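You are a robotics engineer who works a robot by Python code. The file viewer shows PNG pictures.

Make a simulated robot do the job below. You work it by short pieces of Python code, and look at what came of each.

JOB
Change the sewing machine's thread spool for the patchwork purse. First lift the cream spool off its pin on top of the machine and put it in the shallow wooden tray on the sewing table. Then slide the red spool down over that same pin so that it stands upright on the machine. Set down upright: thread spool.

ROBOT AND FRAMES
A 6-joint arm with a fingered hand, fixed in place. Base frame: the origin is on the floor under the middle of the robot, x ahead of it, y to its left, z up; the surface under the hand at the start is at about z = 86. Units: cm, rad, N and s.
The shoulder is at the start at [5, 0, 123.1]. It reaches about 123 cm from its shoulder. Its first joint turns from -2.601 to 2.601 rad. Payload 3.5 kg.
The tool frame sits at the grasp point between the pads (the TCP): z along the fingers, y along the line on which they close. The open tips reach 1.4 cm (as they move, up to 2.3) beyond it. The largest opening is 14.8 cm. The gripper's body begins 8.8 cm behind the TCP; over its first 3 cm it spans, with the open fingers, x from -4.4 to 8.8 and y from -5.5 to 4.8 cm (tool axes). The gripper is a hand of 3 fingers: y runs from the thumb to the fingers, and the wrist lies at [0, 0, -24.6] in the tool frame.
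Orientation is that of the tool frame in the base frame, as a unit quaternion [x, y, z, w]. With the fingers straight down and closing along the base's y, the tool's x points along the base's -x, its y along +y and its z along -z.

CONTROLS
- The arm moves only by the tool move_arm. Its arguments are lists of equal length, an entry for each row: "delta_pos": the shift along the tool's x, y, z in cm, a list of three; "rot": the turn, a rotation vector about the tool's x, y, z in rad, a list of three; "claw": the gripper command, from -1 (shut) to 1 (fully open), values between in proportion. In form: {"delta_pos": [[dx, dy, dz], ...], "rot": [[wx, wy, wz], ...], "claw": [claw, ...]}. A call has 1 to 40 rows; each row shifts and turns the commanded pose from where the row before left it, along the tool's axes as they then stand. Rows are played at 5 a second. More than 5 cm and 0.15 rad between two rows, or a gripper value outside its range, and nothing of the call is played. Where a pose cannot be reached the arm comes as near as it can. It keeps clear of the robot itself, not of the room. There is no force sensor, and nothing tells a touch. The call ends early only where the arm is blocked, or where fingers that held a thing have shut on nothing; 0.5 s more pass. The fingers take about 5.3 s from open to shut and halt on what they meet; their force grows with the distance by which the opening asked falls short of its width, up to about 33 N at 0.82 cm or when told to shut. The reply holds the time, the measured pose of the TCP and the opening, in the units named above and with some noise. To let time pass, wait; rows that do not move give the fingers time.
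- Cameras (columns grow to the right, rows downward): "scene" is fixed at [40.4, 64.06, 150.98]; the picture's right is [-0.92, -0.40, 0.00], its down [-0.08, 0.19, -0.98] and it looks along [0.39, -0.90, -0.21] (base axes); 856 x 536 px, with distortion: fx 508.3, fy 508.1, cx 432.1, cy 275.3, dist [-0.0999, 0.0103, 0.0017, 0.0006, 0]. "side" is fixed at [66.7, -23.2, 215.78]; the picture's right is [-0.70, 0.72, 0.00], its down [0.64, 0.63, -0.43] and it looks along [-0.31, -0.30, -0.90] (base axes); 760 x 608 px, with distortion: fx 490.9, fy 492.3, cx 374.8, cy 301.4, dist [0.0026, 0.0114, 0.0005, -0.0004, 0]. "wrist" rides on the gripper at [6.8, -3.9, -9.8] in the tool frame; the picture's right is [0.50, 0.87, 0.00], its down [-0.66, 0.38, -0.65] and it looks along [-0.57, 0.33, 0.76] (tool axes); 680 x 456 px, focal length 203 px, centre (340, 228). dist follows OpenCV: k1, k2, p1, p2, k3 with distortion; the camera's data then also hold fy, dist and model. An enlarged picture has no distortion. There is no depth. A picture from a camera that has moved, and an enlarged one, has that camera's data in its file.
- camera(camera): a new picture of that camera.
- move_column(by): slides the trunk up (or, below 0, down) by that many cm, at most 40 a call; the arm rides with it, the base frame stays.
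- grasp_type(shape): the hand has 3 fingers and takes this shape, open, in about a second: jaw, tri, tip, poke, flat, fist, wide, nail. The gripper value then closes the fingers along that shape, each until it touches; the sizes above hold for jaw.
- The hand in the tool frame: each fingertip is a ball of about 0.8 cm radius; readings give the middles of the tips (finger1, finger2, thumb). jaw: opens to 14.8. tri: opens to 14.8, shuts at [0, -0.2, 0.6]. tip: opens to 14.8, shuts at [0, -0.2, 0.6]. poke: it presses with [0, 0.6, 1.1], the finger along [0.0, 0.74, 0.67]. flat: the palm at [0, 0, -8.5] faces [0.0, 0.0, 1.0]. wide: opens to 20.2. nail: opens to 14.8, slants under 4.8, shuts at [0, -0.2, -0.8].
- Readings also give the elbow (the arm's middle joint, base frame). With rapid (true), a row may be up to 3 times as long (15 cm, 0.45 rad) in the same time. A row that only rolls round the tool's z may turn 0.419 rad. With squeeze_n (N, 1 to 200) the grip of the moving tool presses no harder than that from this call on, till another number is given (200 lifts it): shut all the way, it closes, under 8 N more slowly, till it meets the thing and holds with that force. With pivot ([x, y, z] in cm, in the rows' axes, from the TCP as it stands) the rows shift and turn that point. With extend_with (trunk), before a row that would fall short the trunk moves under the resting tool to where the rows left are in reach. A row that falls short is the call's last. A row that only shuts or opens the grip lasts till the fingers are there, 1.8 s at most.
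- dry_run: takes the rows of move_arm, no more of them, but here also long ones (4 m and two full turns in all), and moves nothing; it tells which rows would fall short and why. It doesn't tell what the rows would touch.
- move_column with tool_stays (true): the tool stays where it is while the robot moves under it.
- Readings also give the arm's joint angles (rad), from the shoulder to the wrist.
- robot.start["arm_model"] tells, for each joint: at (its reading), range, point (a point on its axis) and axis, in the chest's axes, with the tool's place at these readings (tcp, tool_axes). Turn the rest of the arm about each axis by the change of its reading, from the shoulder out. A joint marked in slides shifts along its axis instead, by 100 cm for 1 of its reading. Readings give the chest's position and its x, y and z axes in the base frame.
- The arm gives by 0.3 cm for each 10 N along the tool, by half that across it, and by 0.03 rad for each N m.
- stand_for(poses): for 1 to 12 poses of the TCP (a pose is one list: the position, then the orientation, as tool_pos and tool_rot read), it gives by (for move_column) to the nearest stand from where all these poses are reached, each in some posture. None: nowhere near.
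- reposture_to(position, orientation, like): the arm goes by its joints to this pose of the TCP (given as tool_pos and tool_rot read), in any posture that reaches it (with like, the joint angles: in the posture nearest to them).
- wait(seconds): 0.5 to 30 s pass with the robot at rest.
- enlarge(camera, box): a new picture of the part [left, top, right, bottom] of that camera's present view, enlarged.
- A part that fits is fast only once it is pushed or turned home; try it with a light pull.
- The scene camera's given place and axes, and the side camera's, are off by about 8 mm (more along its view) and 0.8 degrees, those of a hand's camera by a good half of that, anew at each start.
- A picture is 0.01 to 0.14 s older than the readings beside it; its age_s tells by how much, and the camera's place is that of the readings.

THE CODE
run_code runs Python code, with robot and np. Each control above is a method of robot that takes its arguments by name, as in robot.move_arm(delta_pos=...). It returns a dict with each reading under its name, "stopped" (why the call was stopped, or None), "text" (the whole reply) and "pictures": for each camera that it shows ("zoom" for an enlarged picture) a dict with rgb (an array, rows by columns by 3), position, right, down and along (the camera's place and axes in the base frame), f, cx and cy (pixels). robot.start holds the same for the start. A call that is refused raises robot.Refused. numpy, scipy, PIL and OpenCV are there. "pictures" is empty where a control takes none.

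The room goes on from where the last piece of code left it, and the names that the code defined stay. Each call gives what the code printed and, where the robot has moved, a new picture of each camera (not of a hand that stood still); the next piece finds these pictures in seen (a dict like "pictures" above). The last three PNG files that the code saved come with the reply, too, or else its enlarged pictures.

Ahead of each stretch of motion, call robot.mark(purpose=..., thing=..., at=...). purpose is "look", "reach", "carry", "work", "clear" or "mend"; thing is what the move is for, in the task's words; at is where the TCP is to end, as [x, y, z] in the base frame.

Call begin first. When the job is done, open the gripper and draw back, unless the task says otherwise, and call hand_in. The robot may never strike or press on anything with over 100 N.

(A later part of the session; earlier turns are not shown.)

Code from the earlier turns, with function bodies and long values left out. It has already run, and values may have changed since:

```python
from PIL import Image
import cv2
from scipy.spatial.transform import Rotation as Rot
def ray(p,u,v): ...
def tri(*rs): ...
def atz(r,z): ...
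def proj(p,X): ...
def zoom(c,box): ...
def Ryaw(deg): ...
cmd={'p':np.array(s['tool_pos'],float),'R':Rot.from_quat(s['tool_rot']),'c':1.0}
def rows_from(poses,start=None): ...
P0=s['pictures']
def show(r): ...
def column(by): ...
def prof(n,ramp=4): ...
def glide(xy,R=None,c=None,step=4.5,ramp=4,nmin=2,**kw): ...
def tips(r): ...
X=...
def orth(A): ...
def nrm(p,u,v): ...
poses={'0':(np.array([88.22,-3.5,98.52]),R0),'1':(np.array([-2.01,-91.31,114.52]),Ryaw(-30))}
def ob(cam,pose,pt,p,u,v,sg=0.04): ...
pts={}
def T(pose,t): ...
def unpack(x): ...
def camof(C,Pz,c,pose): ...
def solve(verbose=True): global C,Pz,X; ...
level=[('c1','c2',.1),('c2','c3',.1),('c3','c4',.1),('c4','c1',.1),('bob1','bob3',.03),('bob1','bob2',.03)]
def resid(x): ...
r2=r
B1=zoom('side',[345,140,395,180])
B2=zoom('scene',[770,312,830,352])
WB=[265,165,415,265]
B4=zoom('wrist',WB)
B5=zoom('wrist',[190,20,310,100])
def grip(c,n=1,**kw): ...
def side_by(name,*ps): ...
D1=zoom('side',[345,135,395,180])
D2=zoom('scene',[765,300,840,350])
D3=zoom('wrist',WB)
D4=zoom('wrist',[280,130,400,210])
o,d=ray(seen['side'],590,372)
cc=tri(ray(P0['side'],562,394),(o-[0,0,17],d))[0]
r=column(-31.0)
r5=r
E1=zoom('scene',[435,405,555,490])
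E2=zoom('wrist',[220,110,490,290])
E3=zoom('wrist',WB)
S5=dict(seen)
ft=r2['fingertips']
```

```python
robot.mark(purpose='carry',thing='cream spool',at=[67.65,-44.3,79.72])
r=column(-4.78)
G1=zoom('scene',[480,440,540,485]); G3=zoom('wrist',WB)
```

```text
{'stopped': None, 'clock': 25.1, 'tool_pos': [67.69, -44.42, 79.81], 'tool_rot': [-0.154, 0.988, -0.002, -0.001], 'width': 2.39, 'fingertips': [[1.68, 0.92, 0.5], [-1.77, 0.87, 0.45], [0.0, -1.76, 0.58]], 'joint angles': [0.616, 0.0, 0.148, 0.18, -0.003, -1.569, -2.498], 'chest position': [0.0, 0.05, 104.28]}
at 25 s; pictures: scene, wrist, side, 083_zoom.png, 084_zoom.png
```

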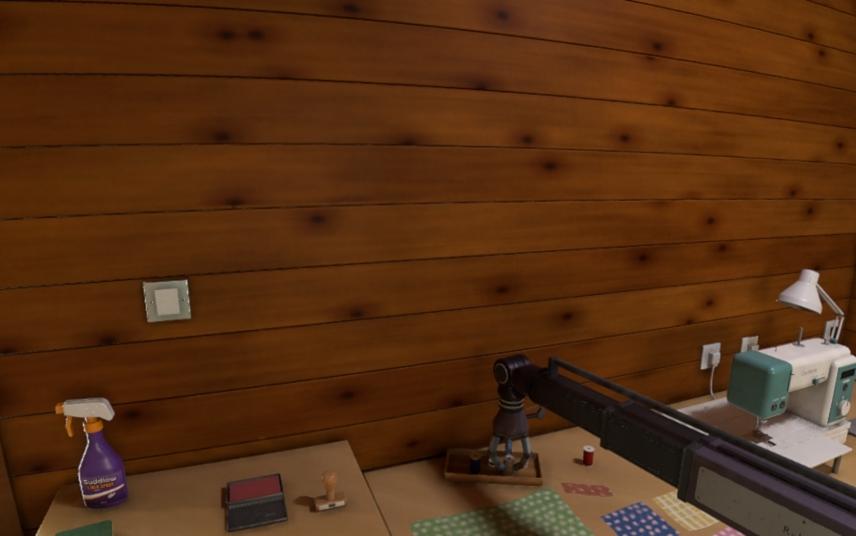

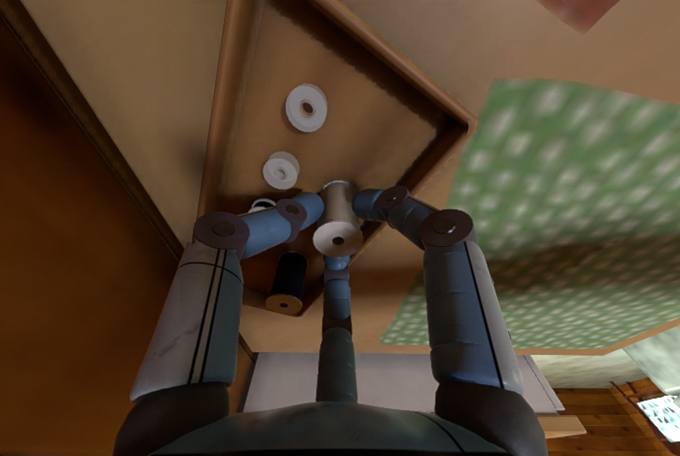

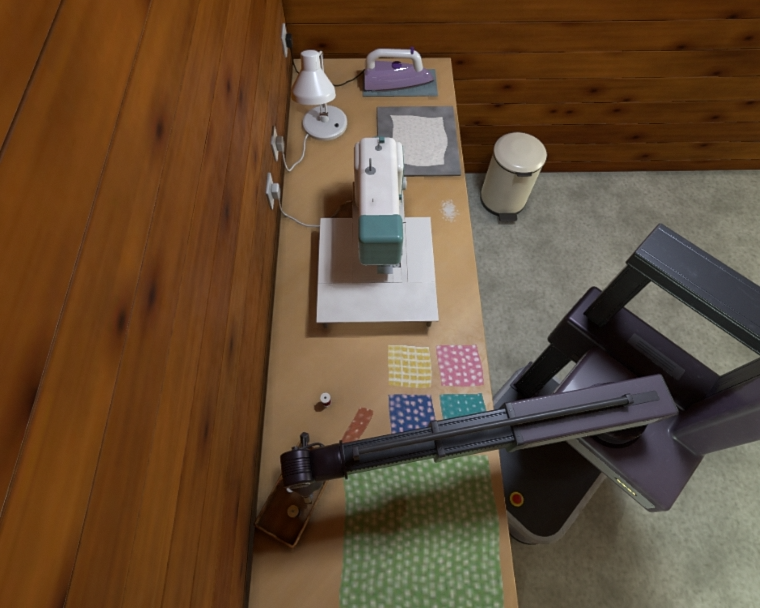

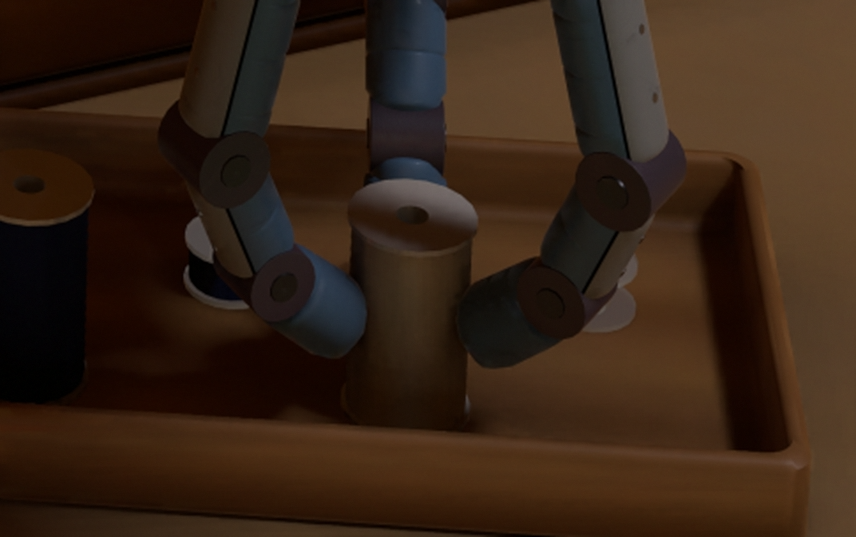

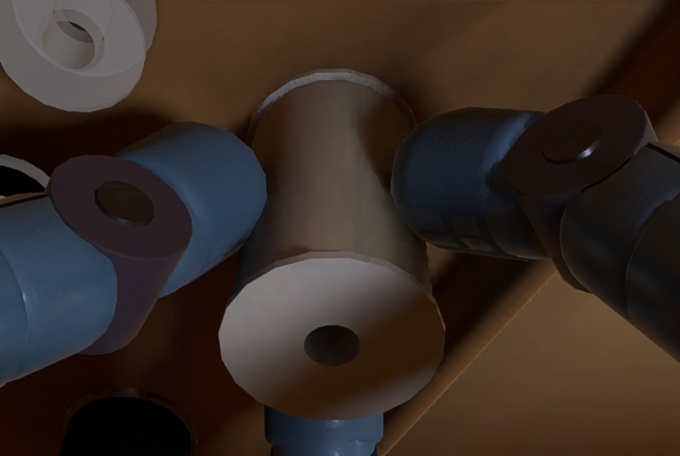

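```python
robot.mark(purpose='clear',thing='cream spool',at=[67.65,-44.3,85.0])
r=grip(-0.25)
print(r['text'])
if r['width']<4.5: r=grip(-0.25,n=2)
assert r['width']>4.5
r=column(5.3)
robot.mark(purpose='reach',thing='red spool',at=[49.9,-57.55,79.35])
r=glide([49.9,-57.55],Ryaw(0),step=4,ramp=3); r6=r
H1=zoom('scene',[555,415,625,470]); H2=zoom('wrist',[280,130,400,210]); H3=zoom('scene',[435,425,555,495])
```

```text
{'stopped': None, 'clock': 26.4, 'tool_pos': [67.7, -44.43, 79.79], 'tool_rot': [-0.154, 0.988, -0.001, -0.001], 'width': 5.57, 'fingertips': [[3.17, 1.71, 0.56], [-3.08, 1.68, 0.57], [0.0, -3.48, 0.58]], 'joint angles': [0.616, 0.0, 0.148, 0.18, -0.003, -1.571, -2.498], 'chest position': [0.03, 0.04, 104.29]}
clock: 26.4
tool_pos: [67.7, -44.43, 79.79]
tool_rot: [-0.154, 0.988, -0.001, -0.001]
width: 5.57
shape: jaw
fingertips: [[3.17, 1.71, 0.56], [-3.08, 1.68, 0.57], [0.0, -3.48, 0.58]]
joint angles: [0.616, 0.0, 0.148, 0.18, -0.003, -1.571, -2.498]
elbow: [59.61, -38.66, 104.16]
joints allow a turn about the tool's z of: [5.411, -0.524]
trunk travel left (down, up): [-55.8, 41.2]
chest position: [0.03, 0.04, 104.29]
chest axes: [[1.0, 0.0, 0.0], [0.0, 1.0, 0.0], [0.0, 0.0, 1.0]]
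{'stopped': None, 'clock': 27.6, 'tool_pos': [67.72, -44.5, 85.1], 'tool_rot': [-0.154, 0.988, -0.001, -0.001], 'width': 5.58, 'fingertips': [[3.17, 1.71, 0.56], [-3.08, 1.68, 0.57], [0.0, -3.48, 0.58]], 'joint angles': [0.616, 0.0, 0.148, 0.18, -0.003, -1.571, -2.498], 'chest position': [0.09, -0.09, 109.54]}
{'stopped': None, 'clock': 29.8, 'tool_pos': [49.84, -57.54, 84.99], 'tool_rot': [0.001, 1.0, 0.001, 0.001], 'width': 5.6, 'fingertips': [[3.17, 1.71, 0.56], [-3.08, 1.68, 0.57], [0.0, -3.48, 0.58]], 'joint angles': [0.909, 0.0, 0.131, 0.161, 0.002, -1.571, -2.477], 'chest position': [0.08, -0.1, 109.52]}
at 30 s; pictures: scene, wrist, side, 089_zoom.png, 090_zoom.png, 091_zoom.png
```

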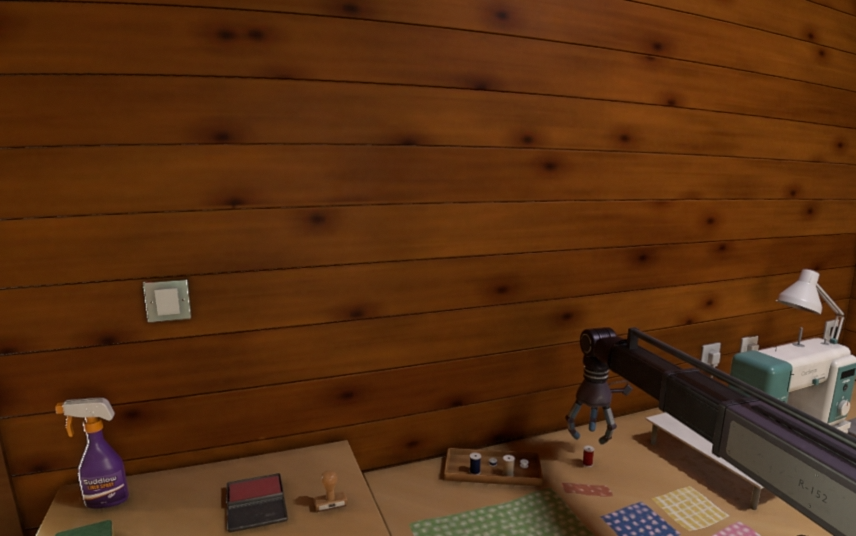

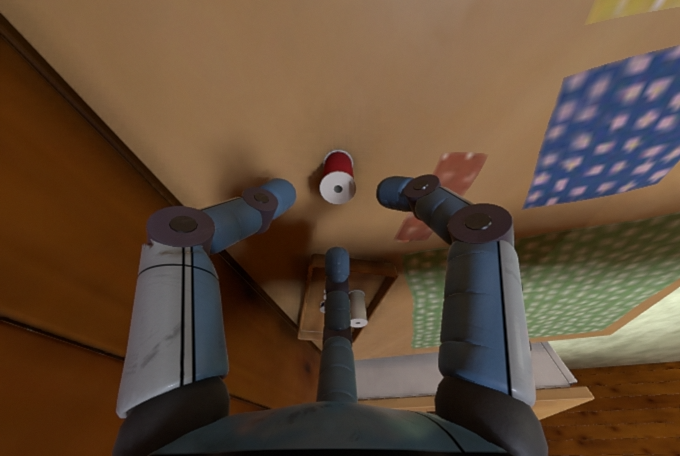

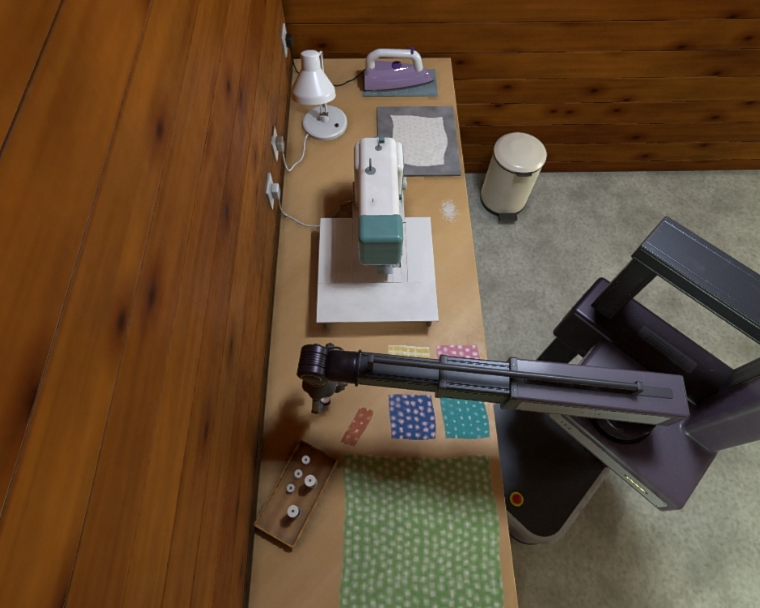

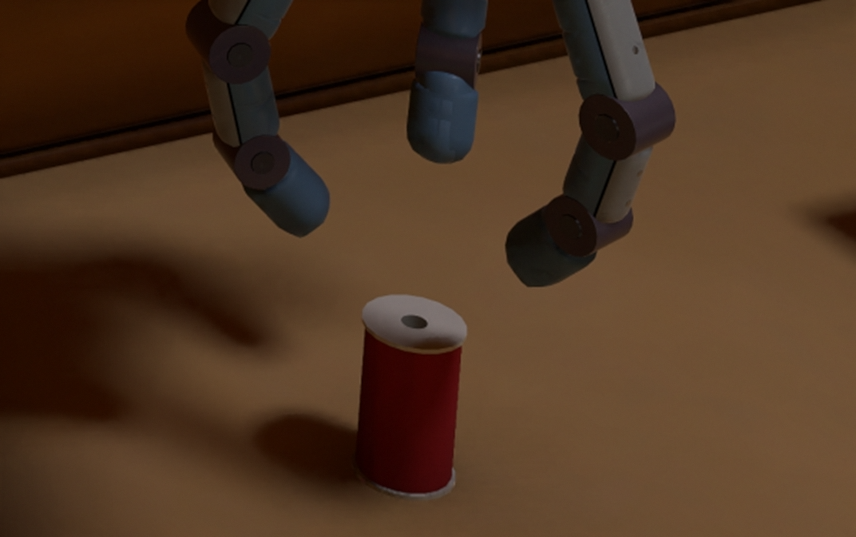

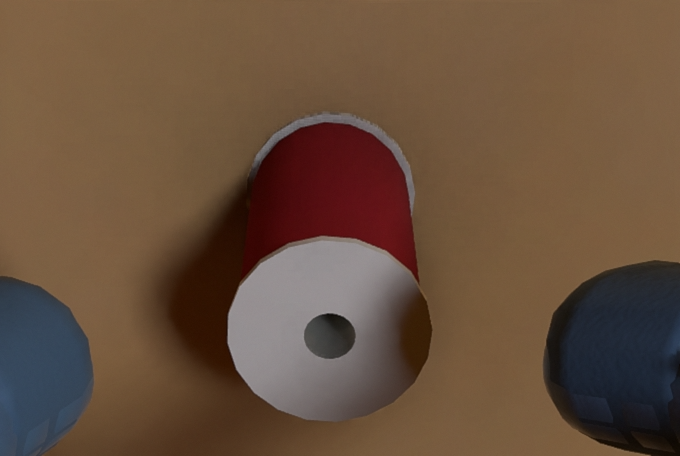

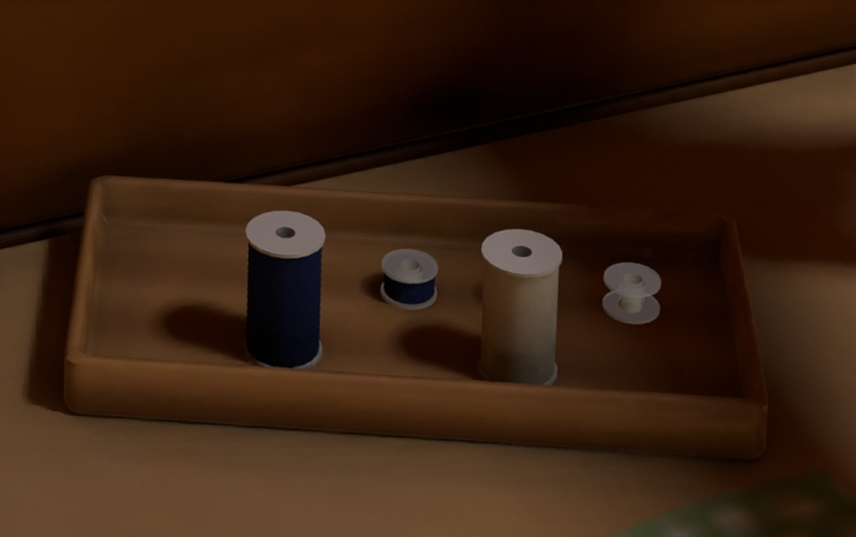

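```python
poses['6']=(np.array([49.87,-57.55,85.02]),Rot.from_quat(r6['tool_rot']))
ob('wrist','6','rtop',H2,329.5,336)
for t,uv in zip(r6['fingertips'],[(538,254),(298,204),(441,131)]): ob('scene','6',T('6',t),H1,*uv,.12)
solve()
p,R=Pz['6']; print('in tool',R.inv().apply(X['rtop']-p), cmd['p'])
p,R=Pz['2']; print('cream in tool',R.inv().apply(X['ctop']-p))
```

```text
[[-0.024  1.556 -0.073 -0.004  0.002  0.006]
 [-0.337  0.167  0.232  0.001  0.004 -0.005]
 [ 0.232  0.034  0.322 -0.002  0.004  0.012]]
ctop [ -1.879 -90.198 109.616] [0.056 0.066 0.074]
cbase [ -1.875 -90.196 104.979] [0.056 0.066 0.084]
pin [ -1.867 -90.193 109.922] [0.056 0.065 0.074]
wind [ -9.654 -94.484 106.337] [0.067 0.085 0.087]
rtop [ 49.907 -57.578  80.514] [0.055 0.073 0.087]
rbot [ 49.906 -57.579  75.882] [0.059 0.078 0.126]
btop [ 75.63  -42.254  80.986] [0.068 0.083 0.091]
c1 [ 62.499 -54.325  78.008] [0.137 0.186 0.137]
c2 [ 59.07  -43.64   78.005] [0.1   0.133 0.134]
c3 [ 81.33  -36.397  78.002] [0.143 0.167 0.139]
c4 [ 84.722 -47.274  77.996] [0.134 0.151 0.137]
bob1 [ 64.922 -49.796  77.54 ] [0.063 0.084 0.097]
bob2 [ 68.739 -48.599  77.543] [0.066 0.08  0.1  ]
bob3 [ 72.531 -47.4    77.526] [0.068 0.081 0.098]
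h4 [ 0.005  0.1   -1.228] [0.056 0.07  0.073]
h5 [ 0.024 -0.029 -1.25 ] [0.059 0.073 0.074]
res wrist 1 ('T', '1', array([3.86, 2.17, 0.61])) [-0.076  0.239]
in tool [-0.014 -0.032  4.484] [ 49.9  -57.55  84.98]
cream in tool [ 0.023  0.007 -1.097]
at 30 s; pictures: none, as the robot has not moved
```

```python
robot.mark(purpose='reach',thing='red spool',at=[49.9,-57.55,79.3])
r=column(-5.7)
I0=zoom('wrist',WB)
r=grip(-1,squeeze_n=7)
I1=zoom('scene',[555,425,625,475]); I3=zoom('wrist',WB)
```

```text
{'stopped': None, 'clock': 31.0, 'tool_pos': [49.89, -57.65, 79.27], 'tool_rot': [0.001, 1.0, 0.0, 0.0], 'width': 5.6, 'fingertips': [[3.17, 1.71, 0.56], [-3.08, 1.68, 0.57], [0.0, -3.48, 0.58]], 'joint angles': [0.908, 0.0, 0.131, 0.161, 0.0, -1.571, -2.475], 'chest position': [-0.09, 0.01, 103.83]}
{'stopped': None, 'clock': 33.0, 'tool_pos': [49.89, -57.65, 79.28], 'tool_rot': [0.001, 1.0, 0.0, 0.0], 'width': 2.42, 'fingertips': [[1.7, 0.94, 0.43], [-1.91, 1.07, 0.55], [0.03, -1.6, 0.41]], 'joint angles': [0.908, 0.0, 0.131, 0.161, 0.0, -1.571, -2.475], 'chest position': [-0.09, 0.0, 103.84]}
at 33 s; pictures: scene, wrist, side, 094_zoom.png, 096_zoom.png, 097_zoom.png
```

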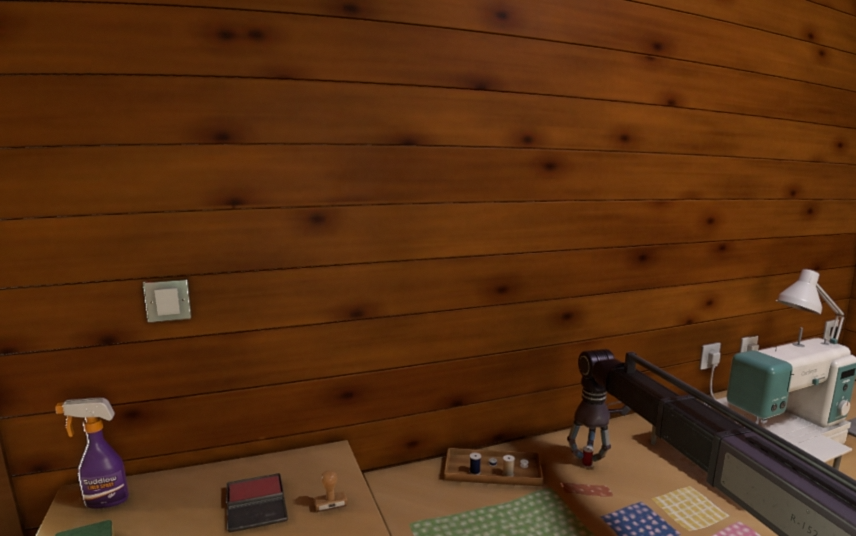

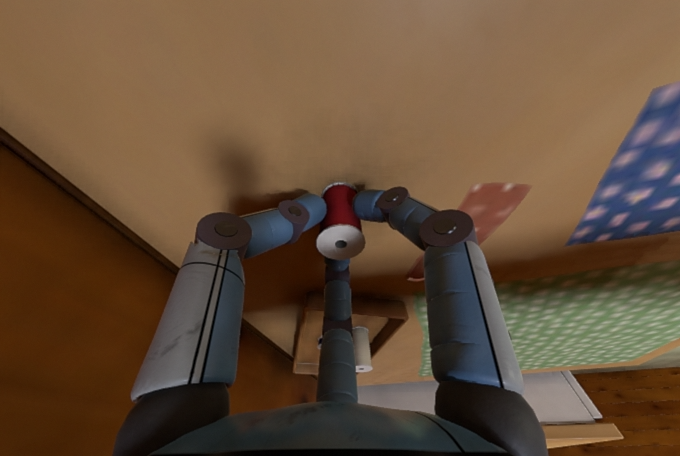

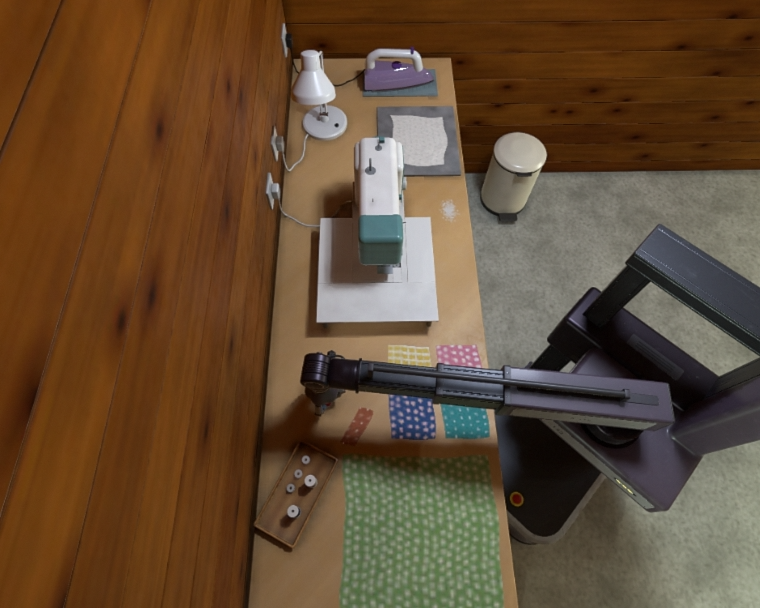

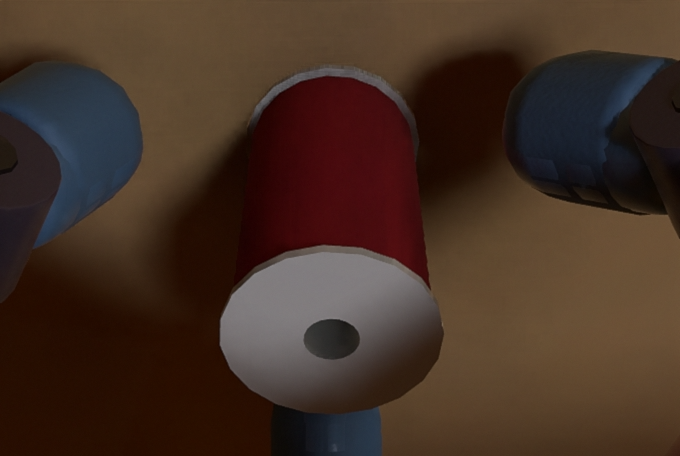

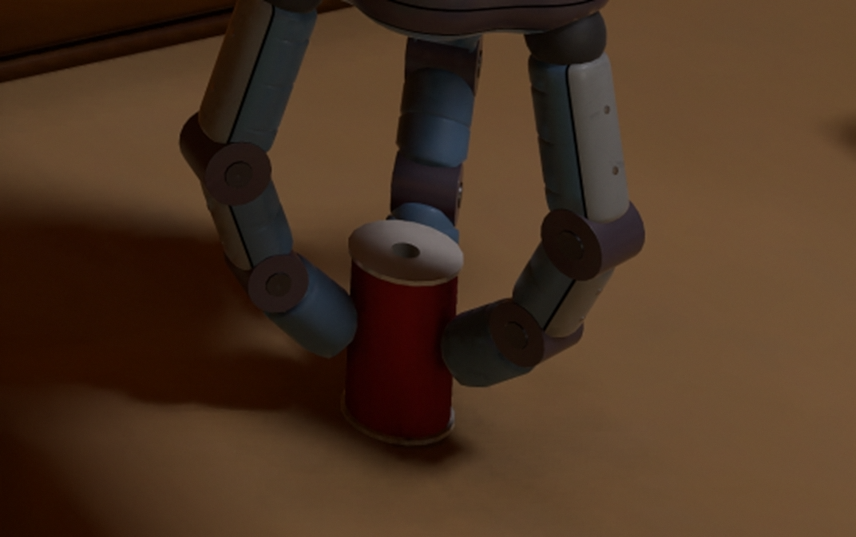

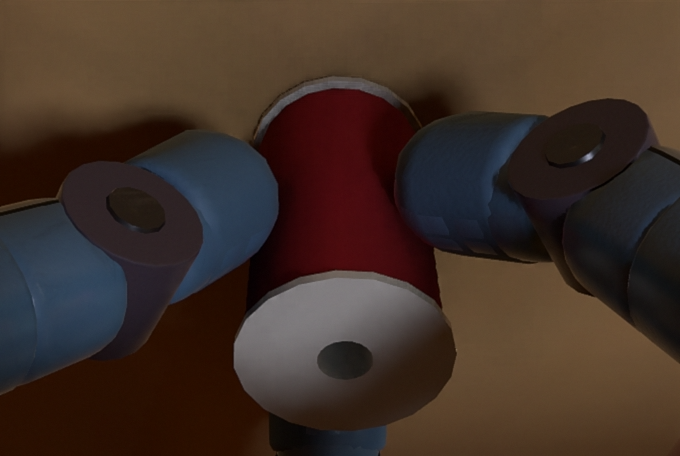

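```python
robot.mark(purpose='carry',thing='red spool',at=[-1.95,-90.3,114.8])
r=column(35.5)
assert r['width']>1.8
r=glide([-1.95,-90.3],Ryaw(-30),step=4.2,ramp=5); r7=r
J1=zoom('side',[345,135,395,180]); J2=zoom('scene',[765,300,840,350]); J3=zoom('wrist',WB); J4=zoom('wrist',[280,130,400,210])
side_by('b.png',J1,J2); side_by('c.png',J3,J4)
```

```text
{'stopped': None, 'clock': 37.8, 'tool_pos': [50.0, -57.61, 114.87], 'tool_rot': [0.001, 1.0, 0.0, 0.0], 'width': 2.34, 'fingertips': [[1.83, 0.88, 0.62], [-1.96, 1.0, 0.44], [-0.02, -1.46, 0.49]], 'joint angles': [0.909, 0.0, 0.131, 0.161, 0.0, -1.571, -2.477], 'chest position': [0.04, 0.03, 139.4]}
{'stopped': None, 'clock': 42.5, 'tool_pos': [-2.02, -90.47, 114.9], 'tool_rot': [0.259, 0.966, 0.001, 0.0], 'width': 2.38, 'fingertips': [[1.87, 1.0, 0.52], [-1.88, 0.91, 0.51], [-0.02, -1.46, 0.49]], 'joint angles': [1.648, 0.0, 0.222, 0.246, 0.0, -1.573, -2.693], 'chest position': [0.02, 0.02, 139.41]}
at 42 s; pictures: scene, wrist, side, b.png, c.png
```

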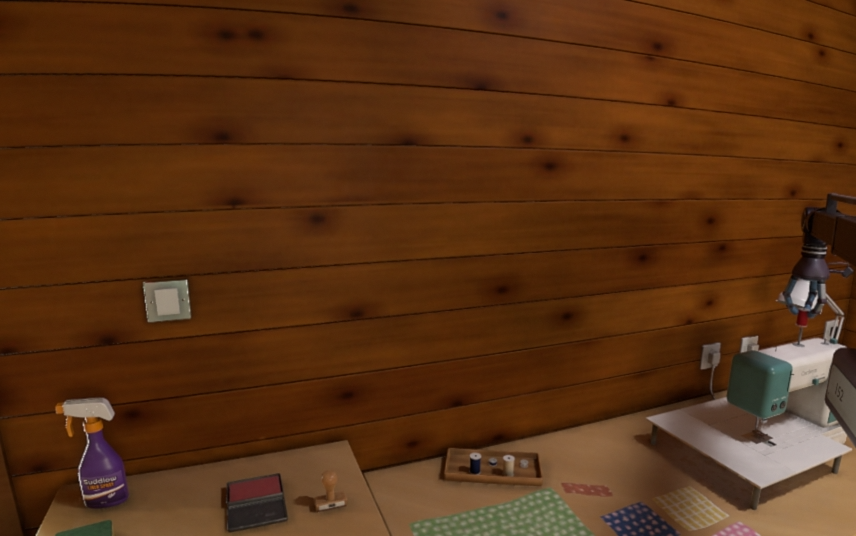

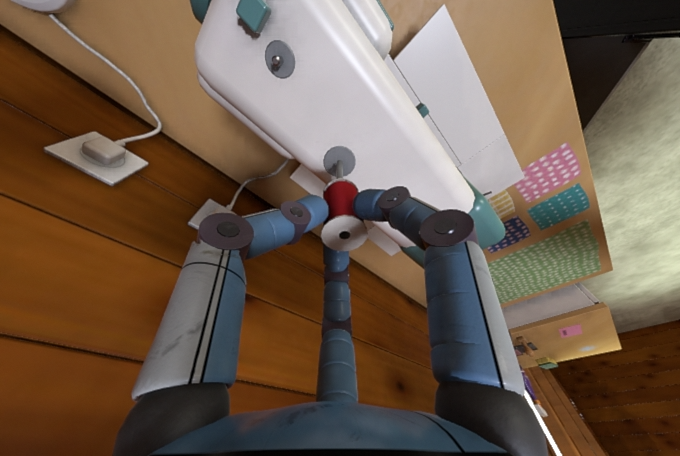

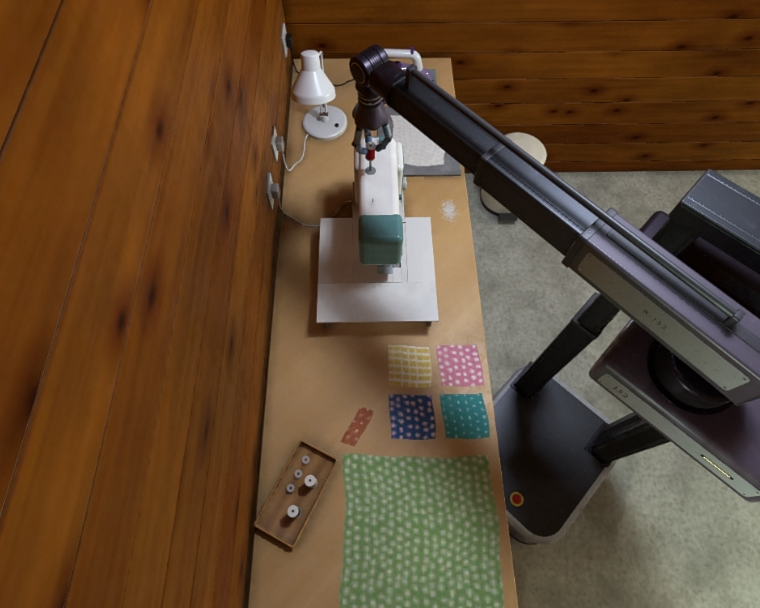

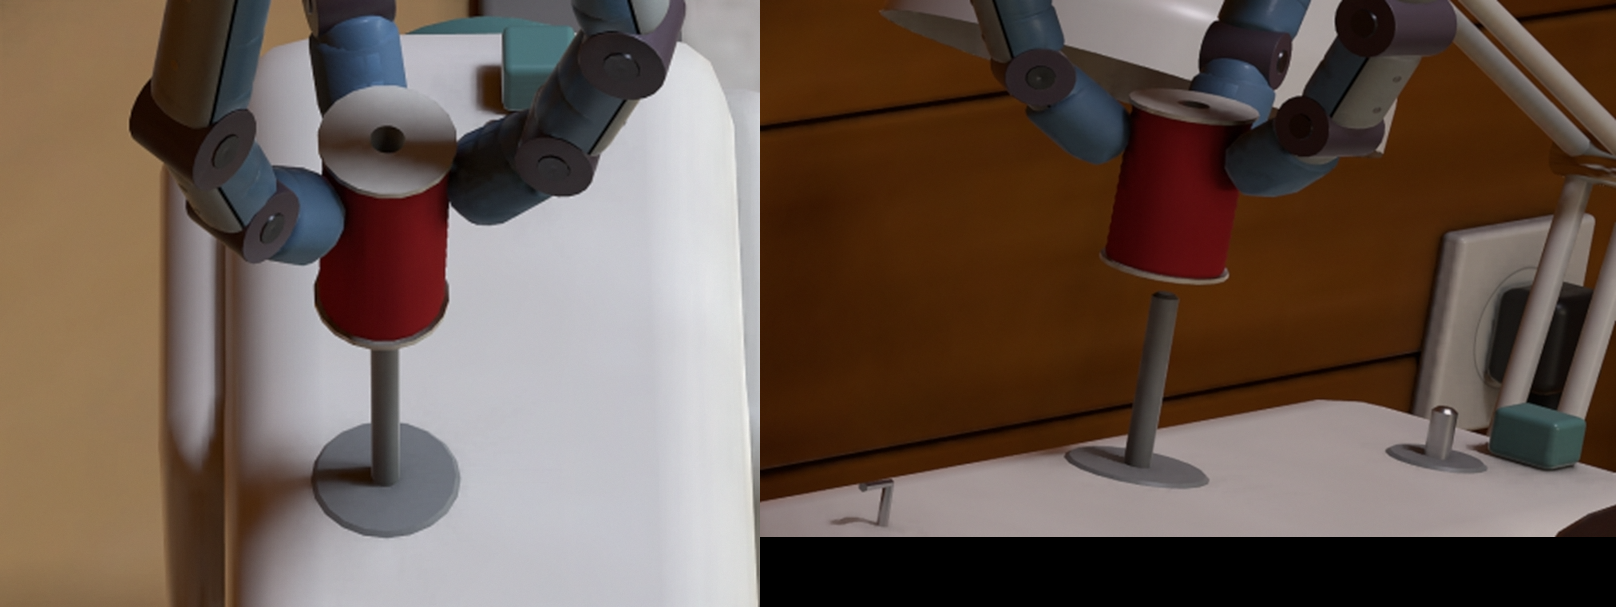

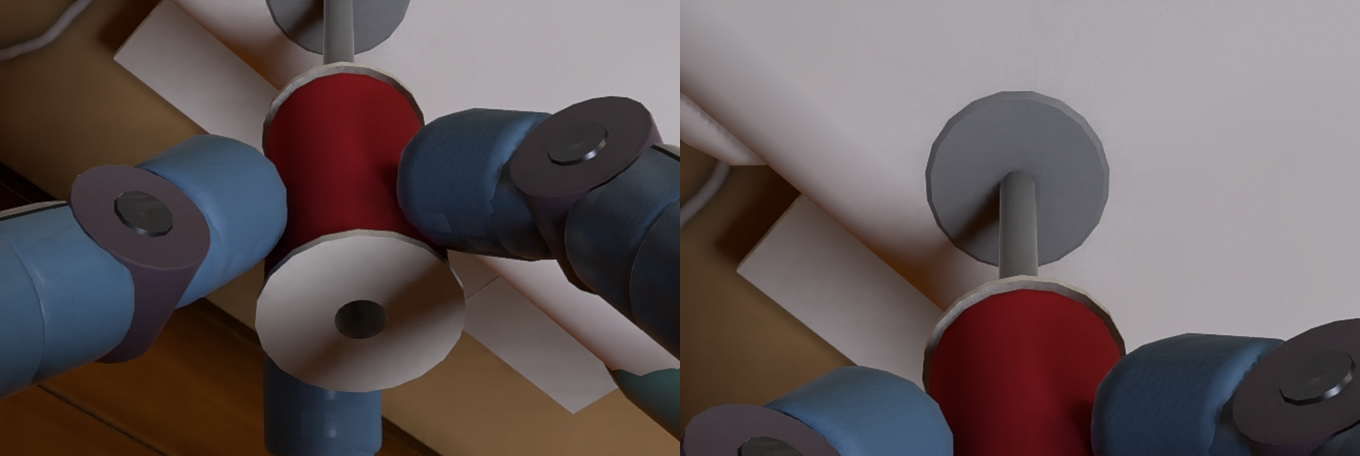

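```python
K1=zoom('side',[355,140,387,166]); K2=zoom('scene',[780,304,825,334]); K3=zoom('wrist',[280,172,400,258])
J3b=zoom('wrist',WB)
print(np.abs(cv2.GaussianBlur(J3b['rgb'].astype(float),(0,0),2)-cv2.GaussianBlur(J3['rgb'].astype(float),(0,0),2)).max())
def bright(p,g=0.65): return (255*(np.asarray(p['rgb'])/255.)**g).astype(np.uint8)
for n,p in zip('abc',(K1,K2,K3)): Image.fromarray(bright(p)).save(n+'.png')
```

```text
7.391128545075389
at 42 s; pictures: a.png, b.png, c.png
```

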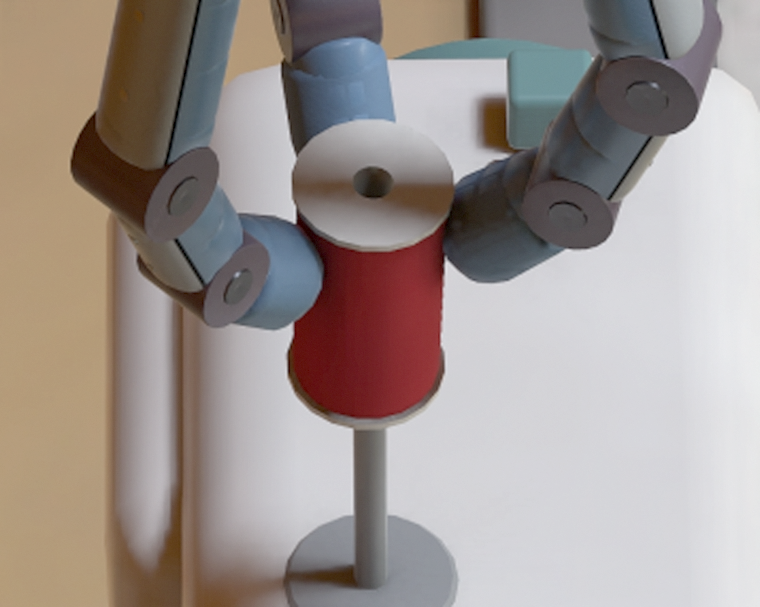

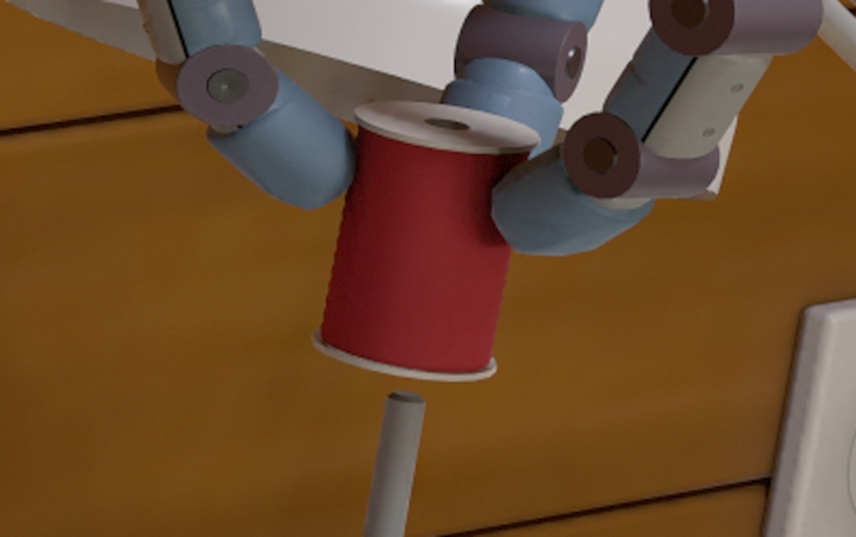

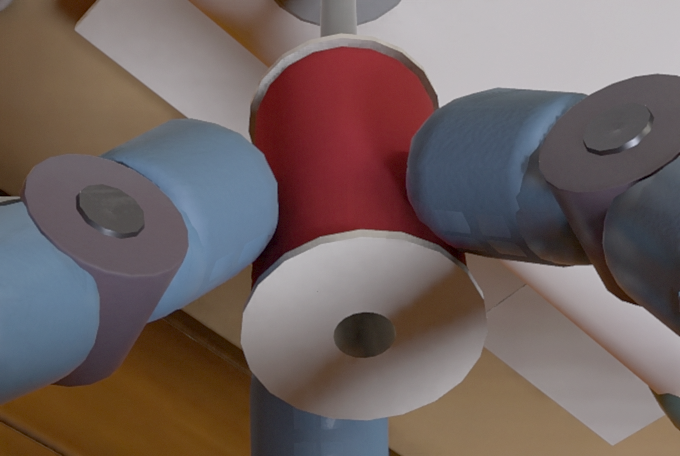

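```python
poses['7']=(np.array([-1.99,-90.39,114.84]),Rot.from_quat(r7['tool_rot']))
ob('wrist','7','cbase',J4,337.5,184,.03)
pts['t7']=[-2,-90,115.2]; pts['b7']=[-2,-90,110.6]
ob('side','7','t7',K1,373,182,.03);ob('scene','7','t7',K2,448,124,.03);ob('wrist','7','t7',K3,364.5,335,.03)
ob('side','7','b7',K1,366.5,368,.03);ob('scene','7','b7',K2,404.3,356.5,.03);ob('wrist','7','b7',K3,344.5,119,.05)
solve()
def calp(c,pose,p):
    o,A=camof(C,Pz,c,pose); q=dict(p); q.update(position=o,right=A[0],down=A[1],along=A[2]); return q
def circ(c,ax,r,n=48):
    ax=ax/np.linalg.norm(ax); u=np.cross(ax,[1,0,0]);u/=np.linalg.norm(u);v=np.cross(ax,u)
    return [c+r*(np.cos(a)*u+np.sin(a)*v) for a in np.linspace(0,2*np.pi,n,endpoint=False)]
def overlay(name,q,t,b):
    im=bright(q).copy(); ax=t-b
    for P in circ(t,ax,1.4)+circ(b,ax,1.4)+circ(t,ax,.36,12): cv2.circle(im,tuple(np.round(proj(q,P)).astype(int).tolist()),1,(0,255,0),-1)
    for P in circ(X['pin']-[0,0,.1],np.array([0,0,1.]),.3,12)+circ(X['cbase'],np.array([0,0,1.]),1.6): cv2.circle(im,tuple(np.round(proj(q,P)).astype(int).tolist()),1,(0,255,255),-1)
    Image.fromarray(im).save(name)
for n,c,p in zip('abc',('side','scene','wrist'),(K1,K2,K3)): overlay(n+'.png',calp(c,'7',p),X['t7'],X['b7'])
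print(X['t7']-X['b7'],X['b7']-X['pin'])
```

```text
[[-0.011  1.546 -0.041 -0.003  0.002  0.006]
 [-0.33   0.154  0.249  0.001  0.004 -0.005]
 [ 0.229  0.03   0.337 -0.003  0.004  0.012]]
ctop [ -1.881 -90.214 109.62 ] [0.055 0.065 0.074]
cbase [ -1.878 -90.215 104.977] [0.054 0.065 0.083]
pin [ -1.869 -90.209 109.926] [0.055 0.065 0.074]
wind [ -9.65  -94.493 106.348] [0.066 0.085 0.086]
rtop [ 49.903 -57.578  80.511] [0.055 0.073 0.088]
rbot [ 49.902 -57.58   75.878] [0.059 0.078 0.126]
btop [ 75.626 -42.251  80.978] [0.068 0.083 0.09 ]
c1 [ 62.496 -54.323  78.003] [0.137 0.185 0.137]
c2 [ 59.068 -43.64   78.   ] [0.1   0.133 0.134]
c3 [ 81.326 -36.391  77.997] [0.142 0.167 0.139]
c4 [ 84.719 -47.267  77.99 ] [0.133 0.151 0.137]
bob1 [ 64.918 -49.793  77.536] [0.063 0.084 0.097]
bob2 [ 68.735 -48.595  77.539] [0.066 0.08  0.1  ]
bob3 [ 72.527 -47.396  77.521] [0.068 0.081 0.098]
h4 [ 0.003  0.097 -1.223] [0.056 0.07  0.073]
h5 [ 0.026 -0.031 -1.244] [0.059 0.073 0.073]
t7 [ -1.723 -89.96  115.314] [0.056 0.068 0.069]
b7 [ -1.712 -90.137 110.673] [0.055 0.07  0.073]
res wrist 1 ('T', '1', array([3.86, 2.17, 0.61])) [-0.072  0.243]
[-0.011  0.177  4.641] [0.156 0.072 0.748]
at 42 s; pictures: a.png, b.png, c.png
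```

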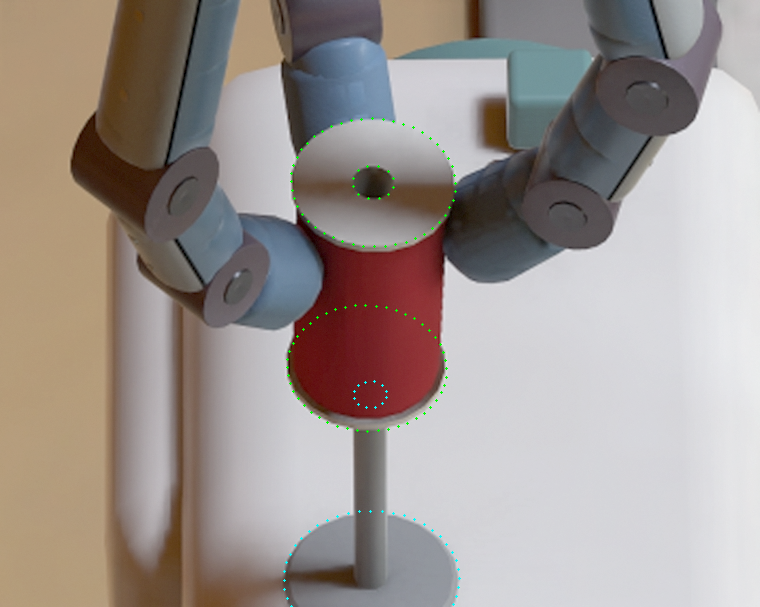

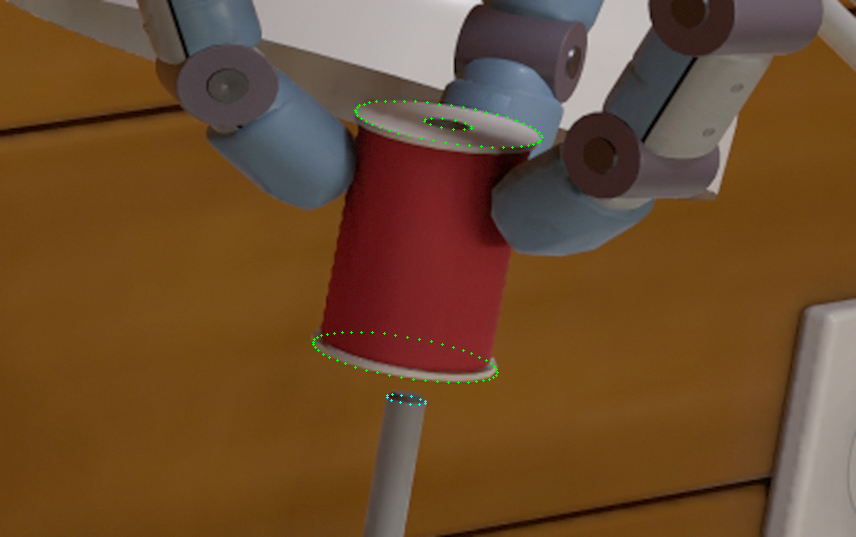

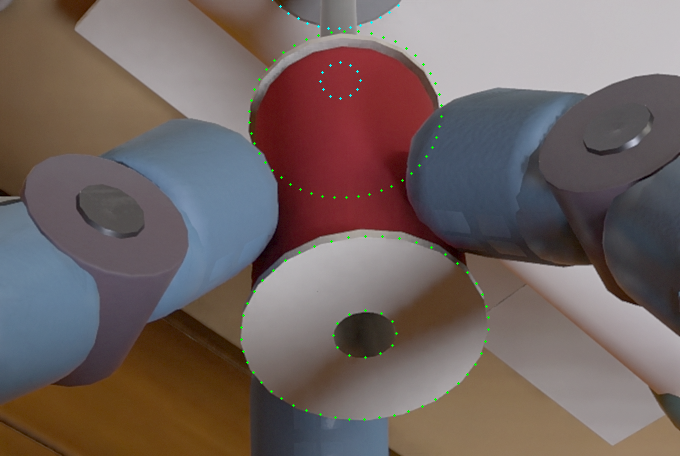

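```python
dR=Rot.from_rotvec([0.036,0,0])
tcp=Pz['7'][0]; b=X['b7']
newb=np.r_[X['pin'][:2],b[2]]
d=newb+dR.apply(tcp-b)-tcp; print(d)
cmd['p'][2]+=0.0
robot.mark(purpose='carry',thing='red spool',at=(cmd['p']+[d[0],d[1],0]).tolist())
r=glide(cmd['p'][:2]+d[:2],dR*cmd['R'],nmin=3); r8=r
L1=zoom('side',[355,140,387,166]); L2=zoom('scene',[780,304,825,334]); L3=zoom('wrist',[280,172,400,258]); L4=zoom('wrist',[280,130,400,210])
for n,p in zip('ab',(L1,L2)): Image.fromarray(bright(p)).save(n+'.png')
Image.fromarray(np.hstack([bright(L3),bright(L4)])).save('c.png')
```

```text
[-0.156 -0.221 -0.01 ]
{'stopped': None, 'clock': 43.5, 'tool_pos': [-2.2, -90.49, 114.89], 'tool_rot': [0.259, 0.966, 0.017, -0.005], 'width': 2.36, 'fingertips': [[1.87, 1.0, 0.52], [-1.88, 0.91, 0.51], [-0.02, -1.46, 0.49]], 'joint angles': [1.649, 0.0, 0.225, 0.251, -0.002, -1.606, -2.693], 'chest position': [0.03, 0.02, 139.41]}
at 43 s; pictures: scene, wrist, side, a.png, b.png, c.png
```

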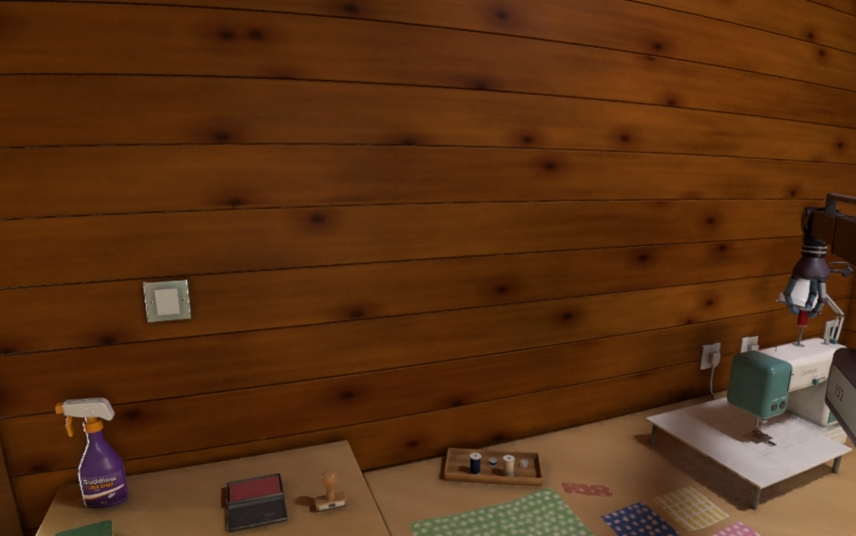

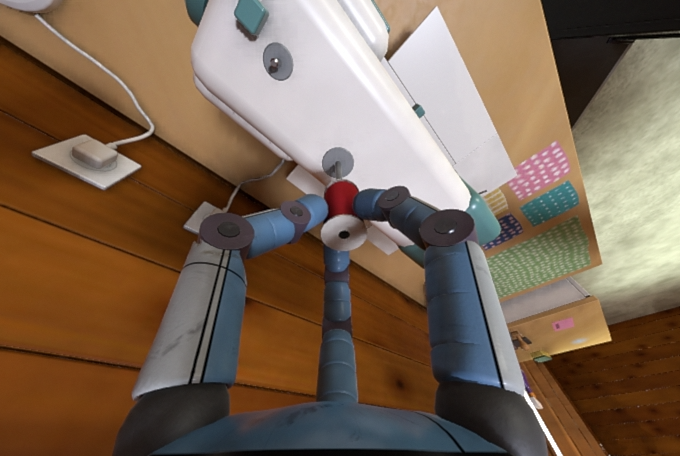

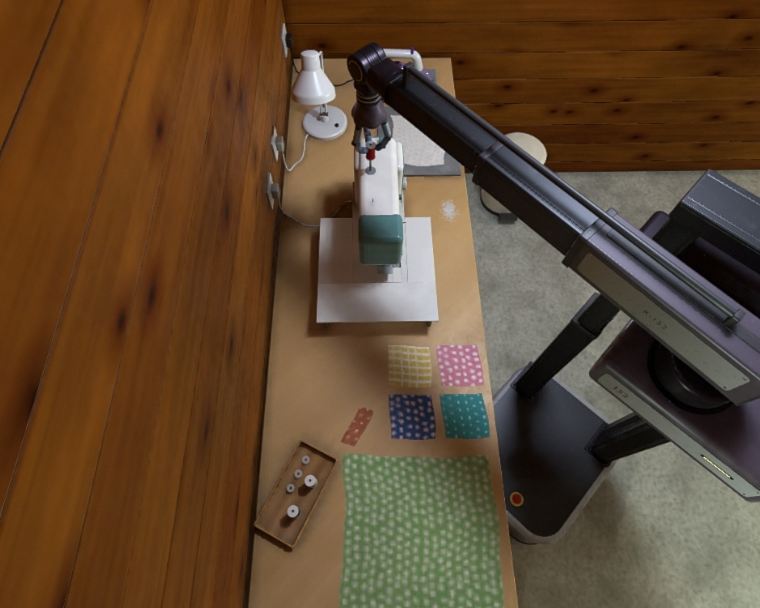

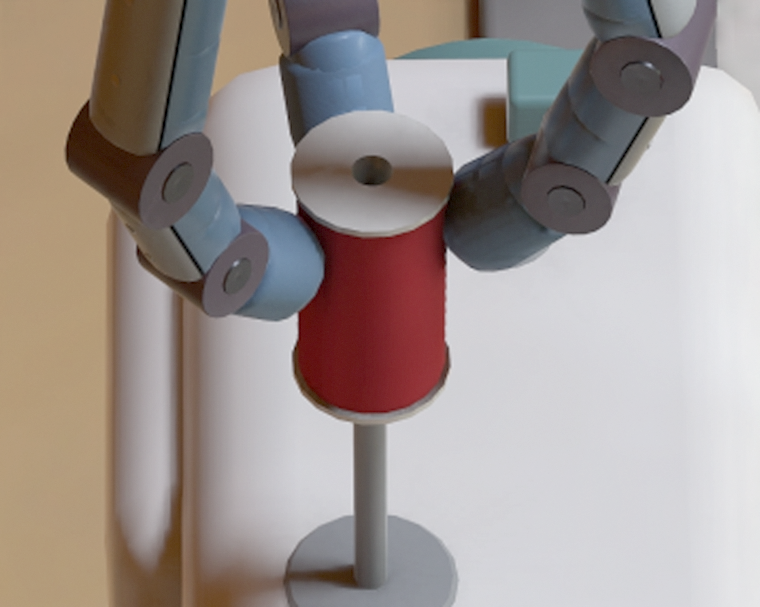

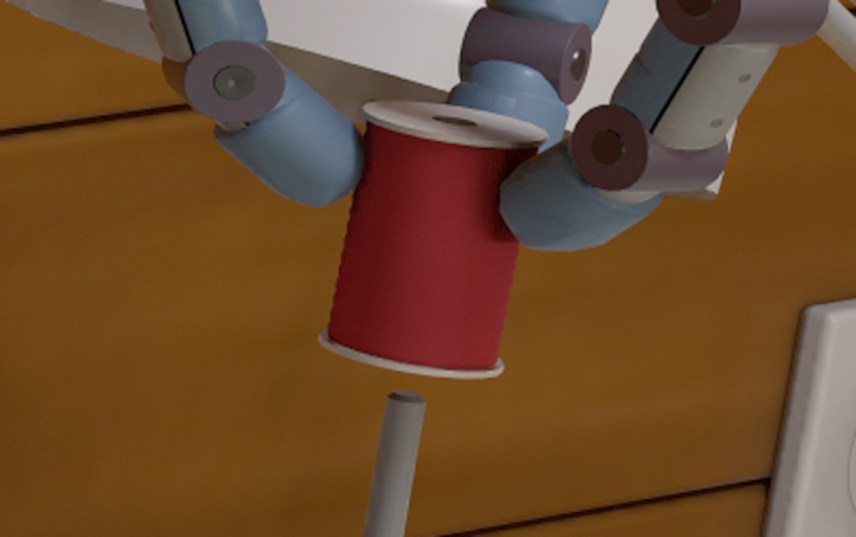

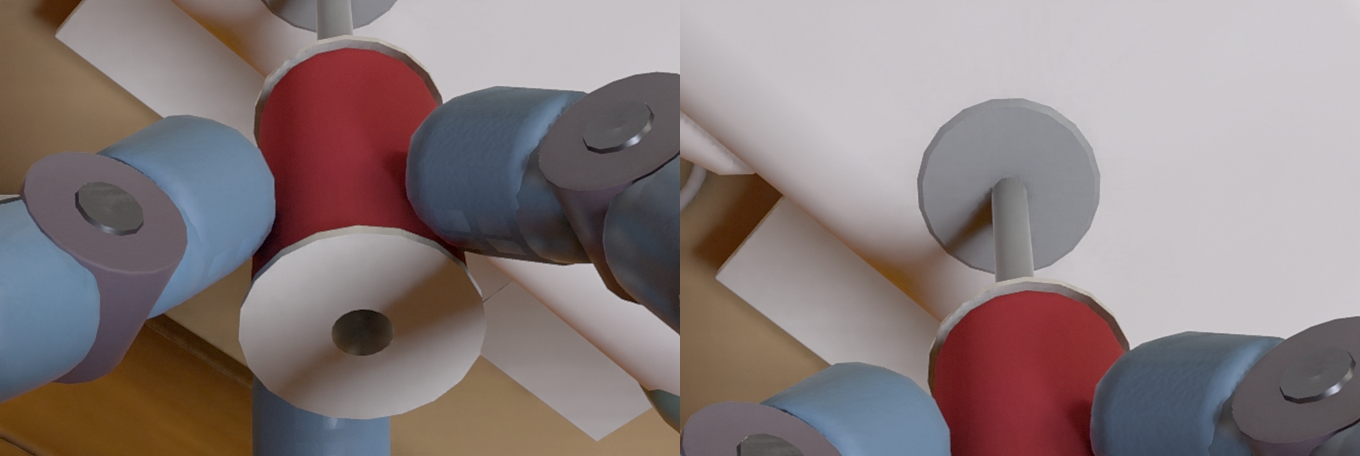

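```python
poses['8']=(np.array([-2.16,-90.52,114.85]),Rot.from_quat(r8['tool_rot']))
ob('wrist','8','cbase',L4,329,191.5,.03)
pts['t8']=[-2,-90,115.2]; pts['b8']=[-2,-90,110.6]
ob('side','8','t8',L1,372,171,.03);ob('scene','8','t8',L2,455,121.5,.03);ob('wrist','8','t8',L3,362,332.5,.03)
ob('side','8','b8',L1,371.7,364,.03);ob('scene','8','b8',L2,411,355.5,.03);ob('wrist','8','b8',L3,350,121,.04)
import io,contextlib
with contextlib.redirect_stdout(io.StringIO()): solve()
print(X['t8']-X['b8'],X['b8']-X['pin'])
for n,c,p in zip('abc',('side','scene','wrist'),(L1,L2,L3)): overlay(n+'.png',calp(c,'8',p),X['t8'],X['b8'])
```

```text
[-0.071 -0.054  4.607] [0.06  0.106 0.79 ]
at 43 s; pictures: a.png, b.png, c.png
```

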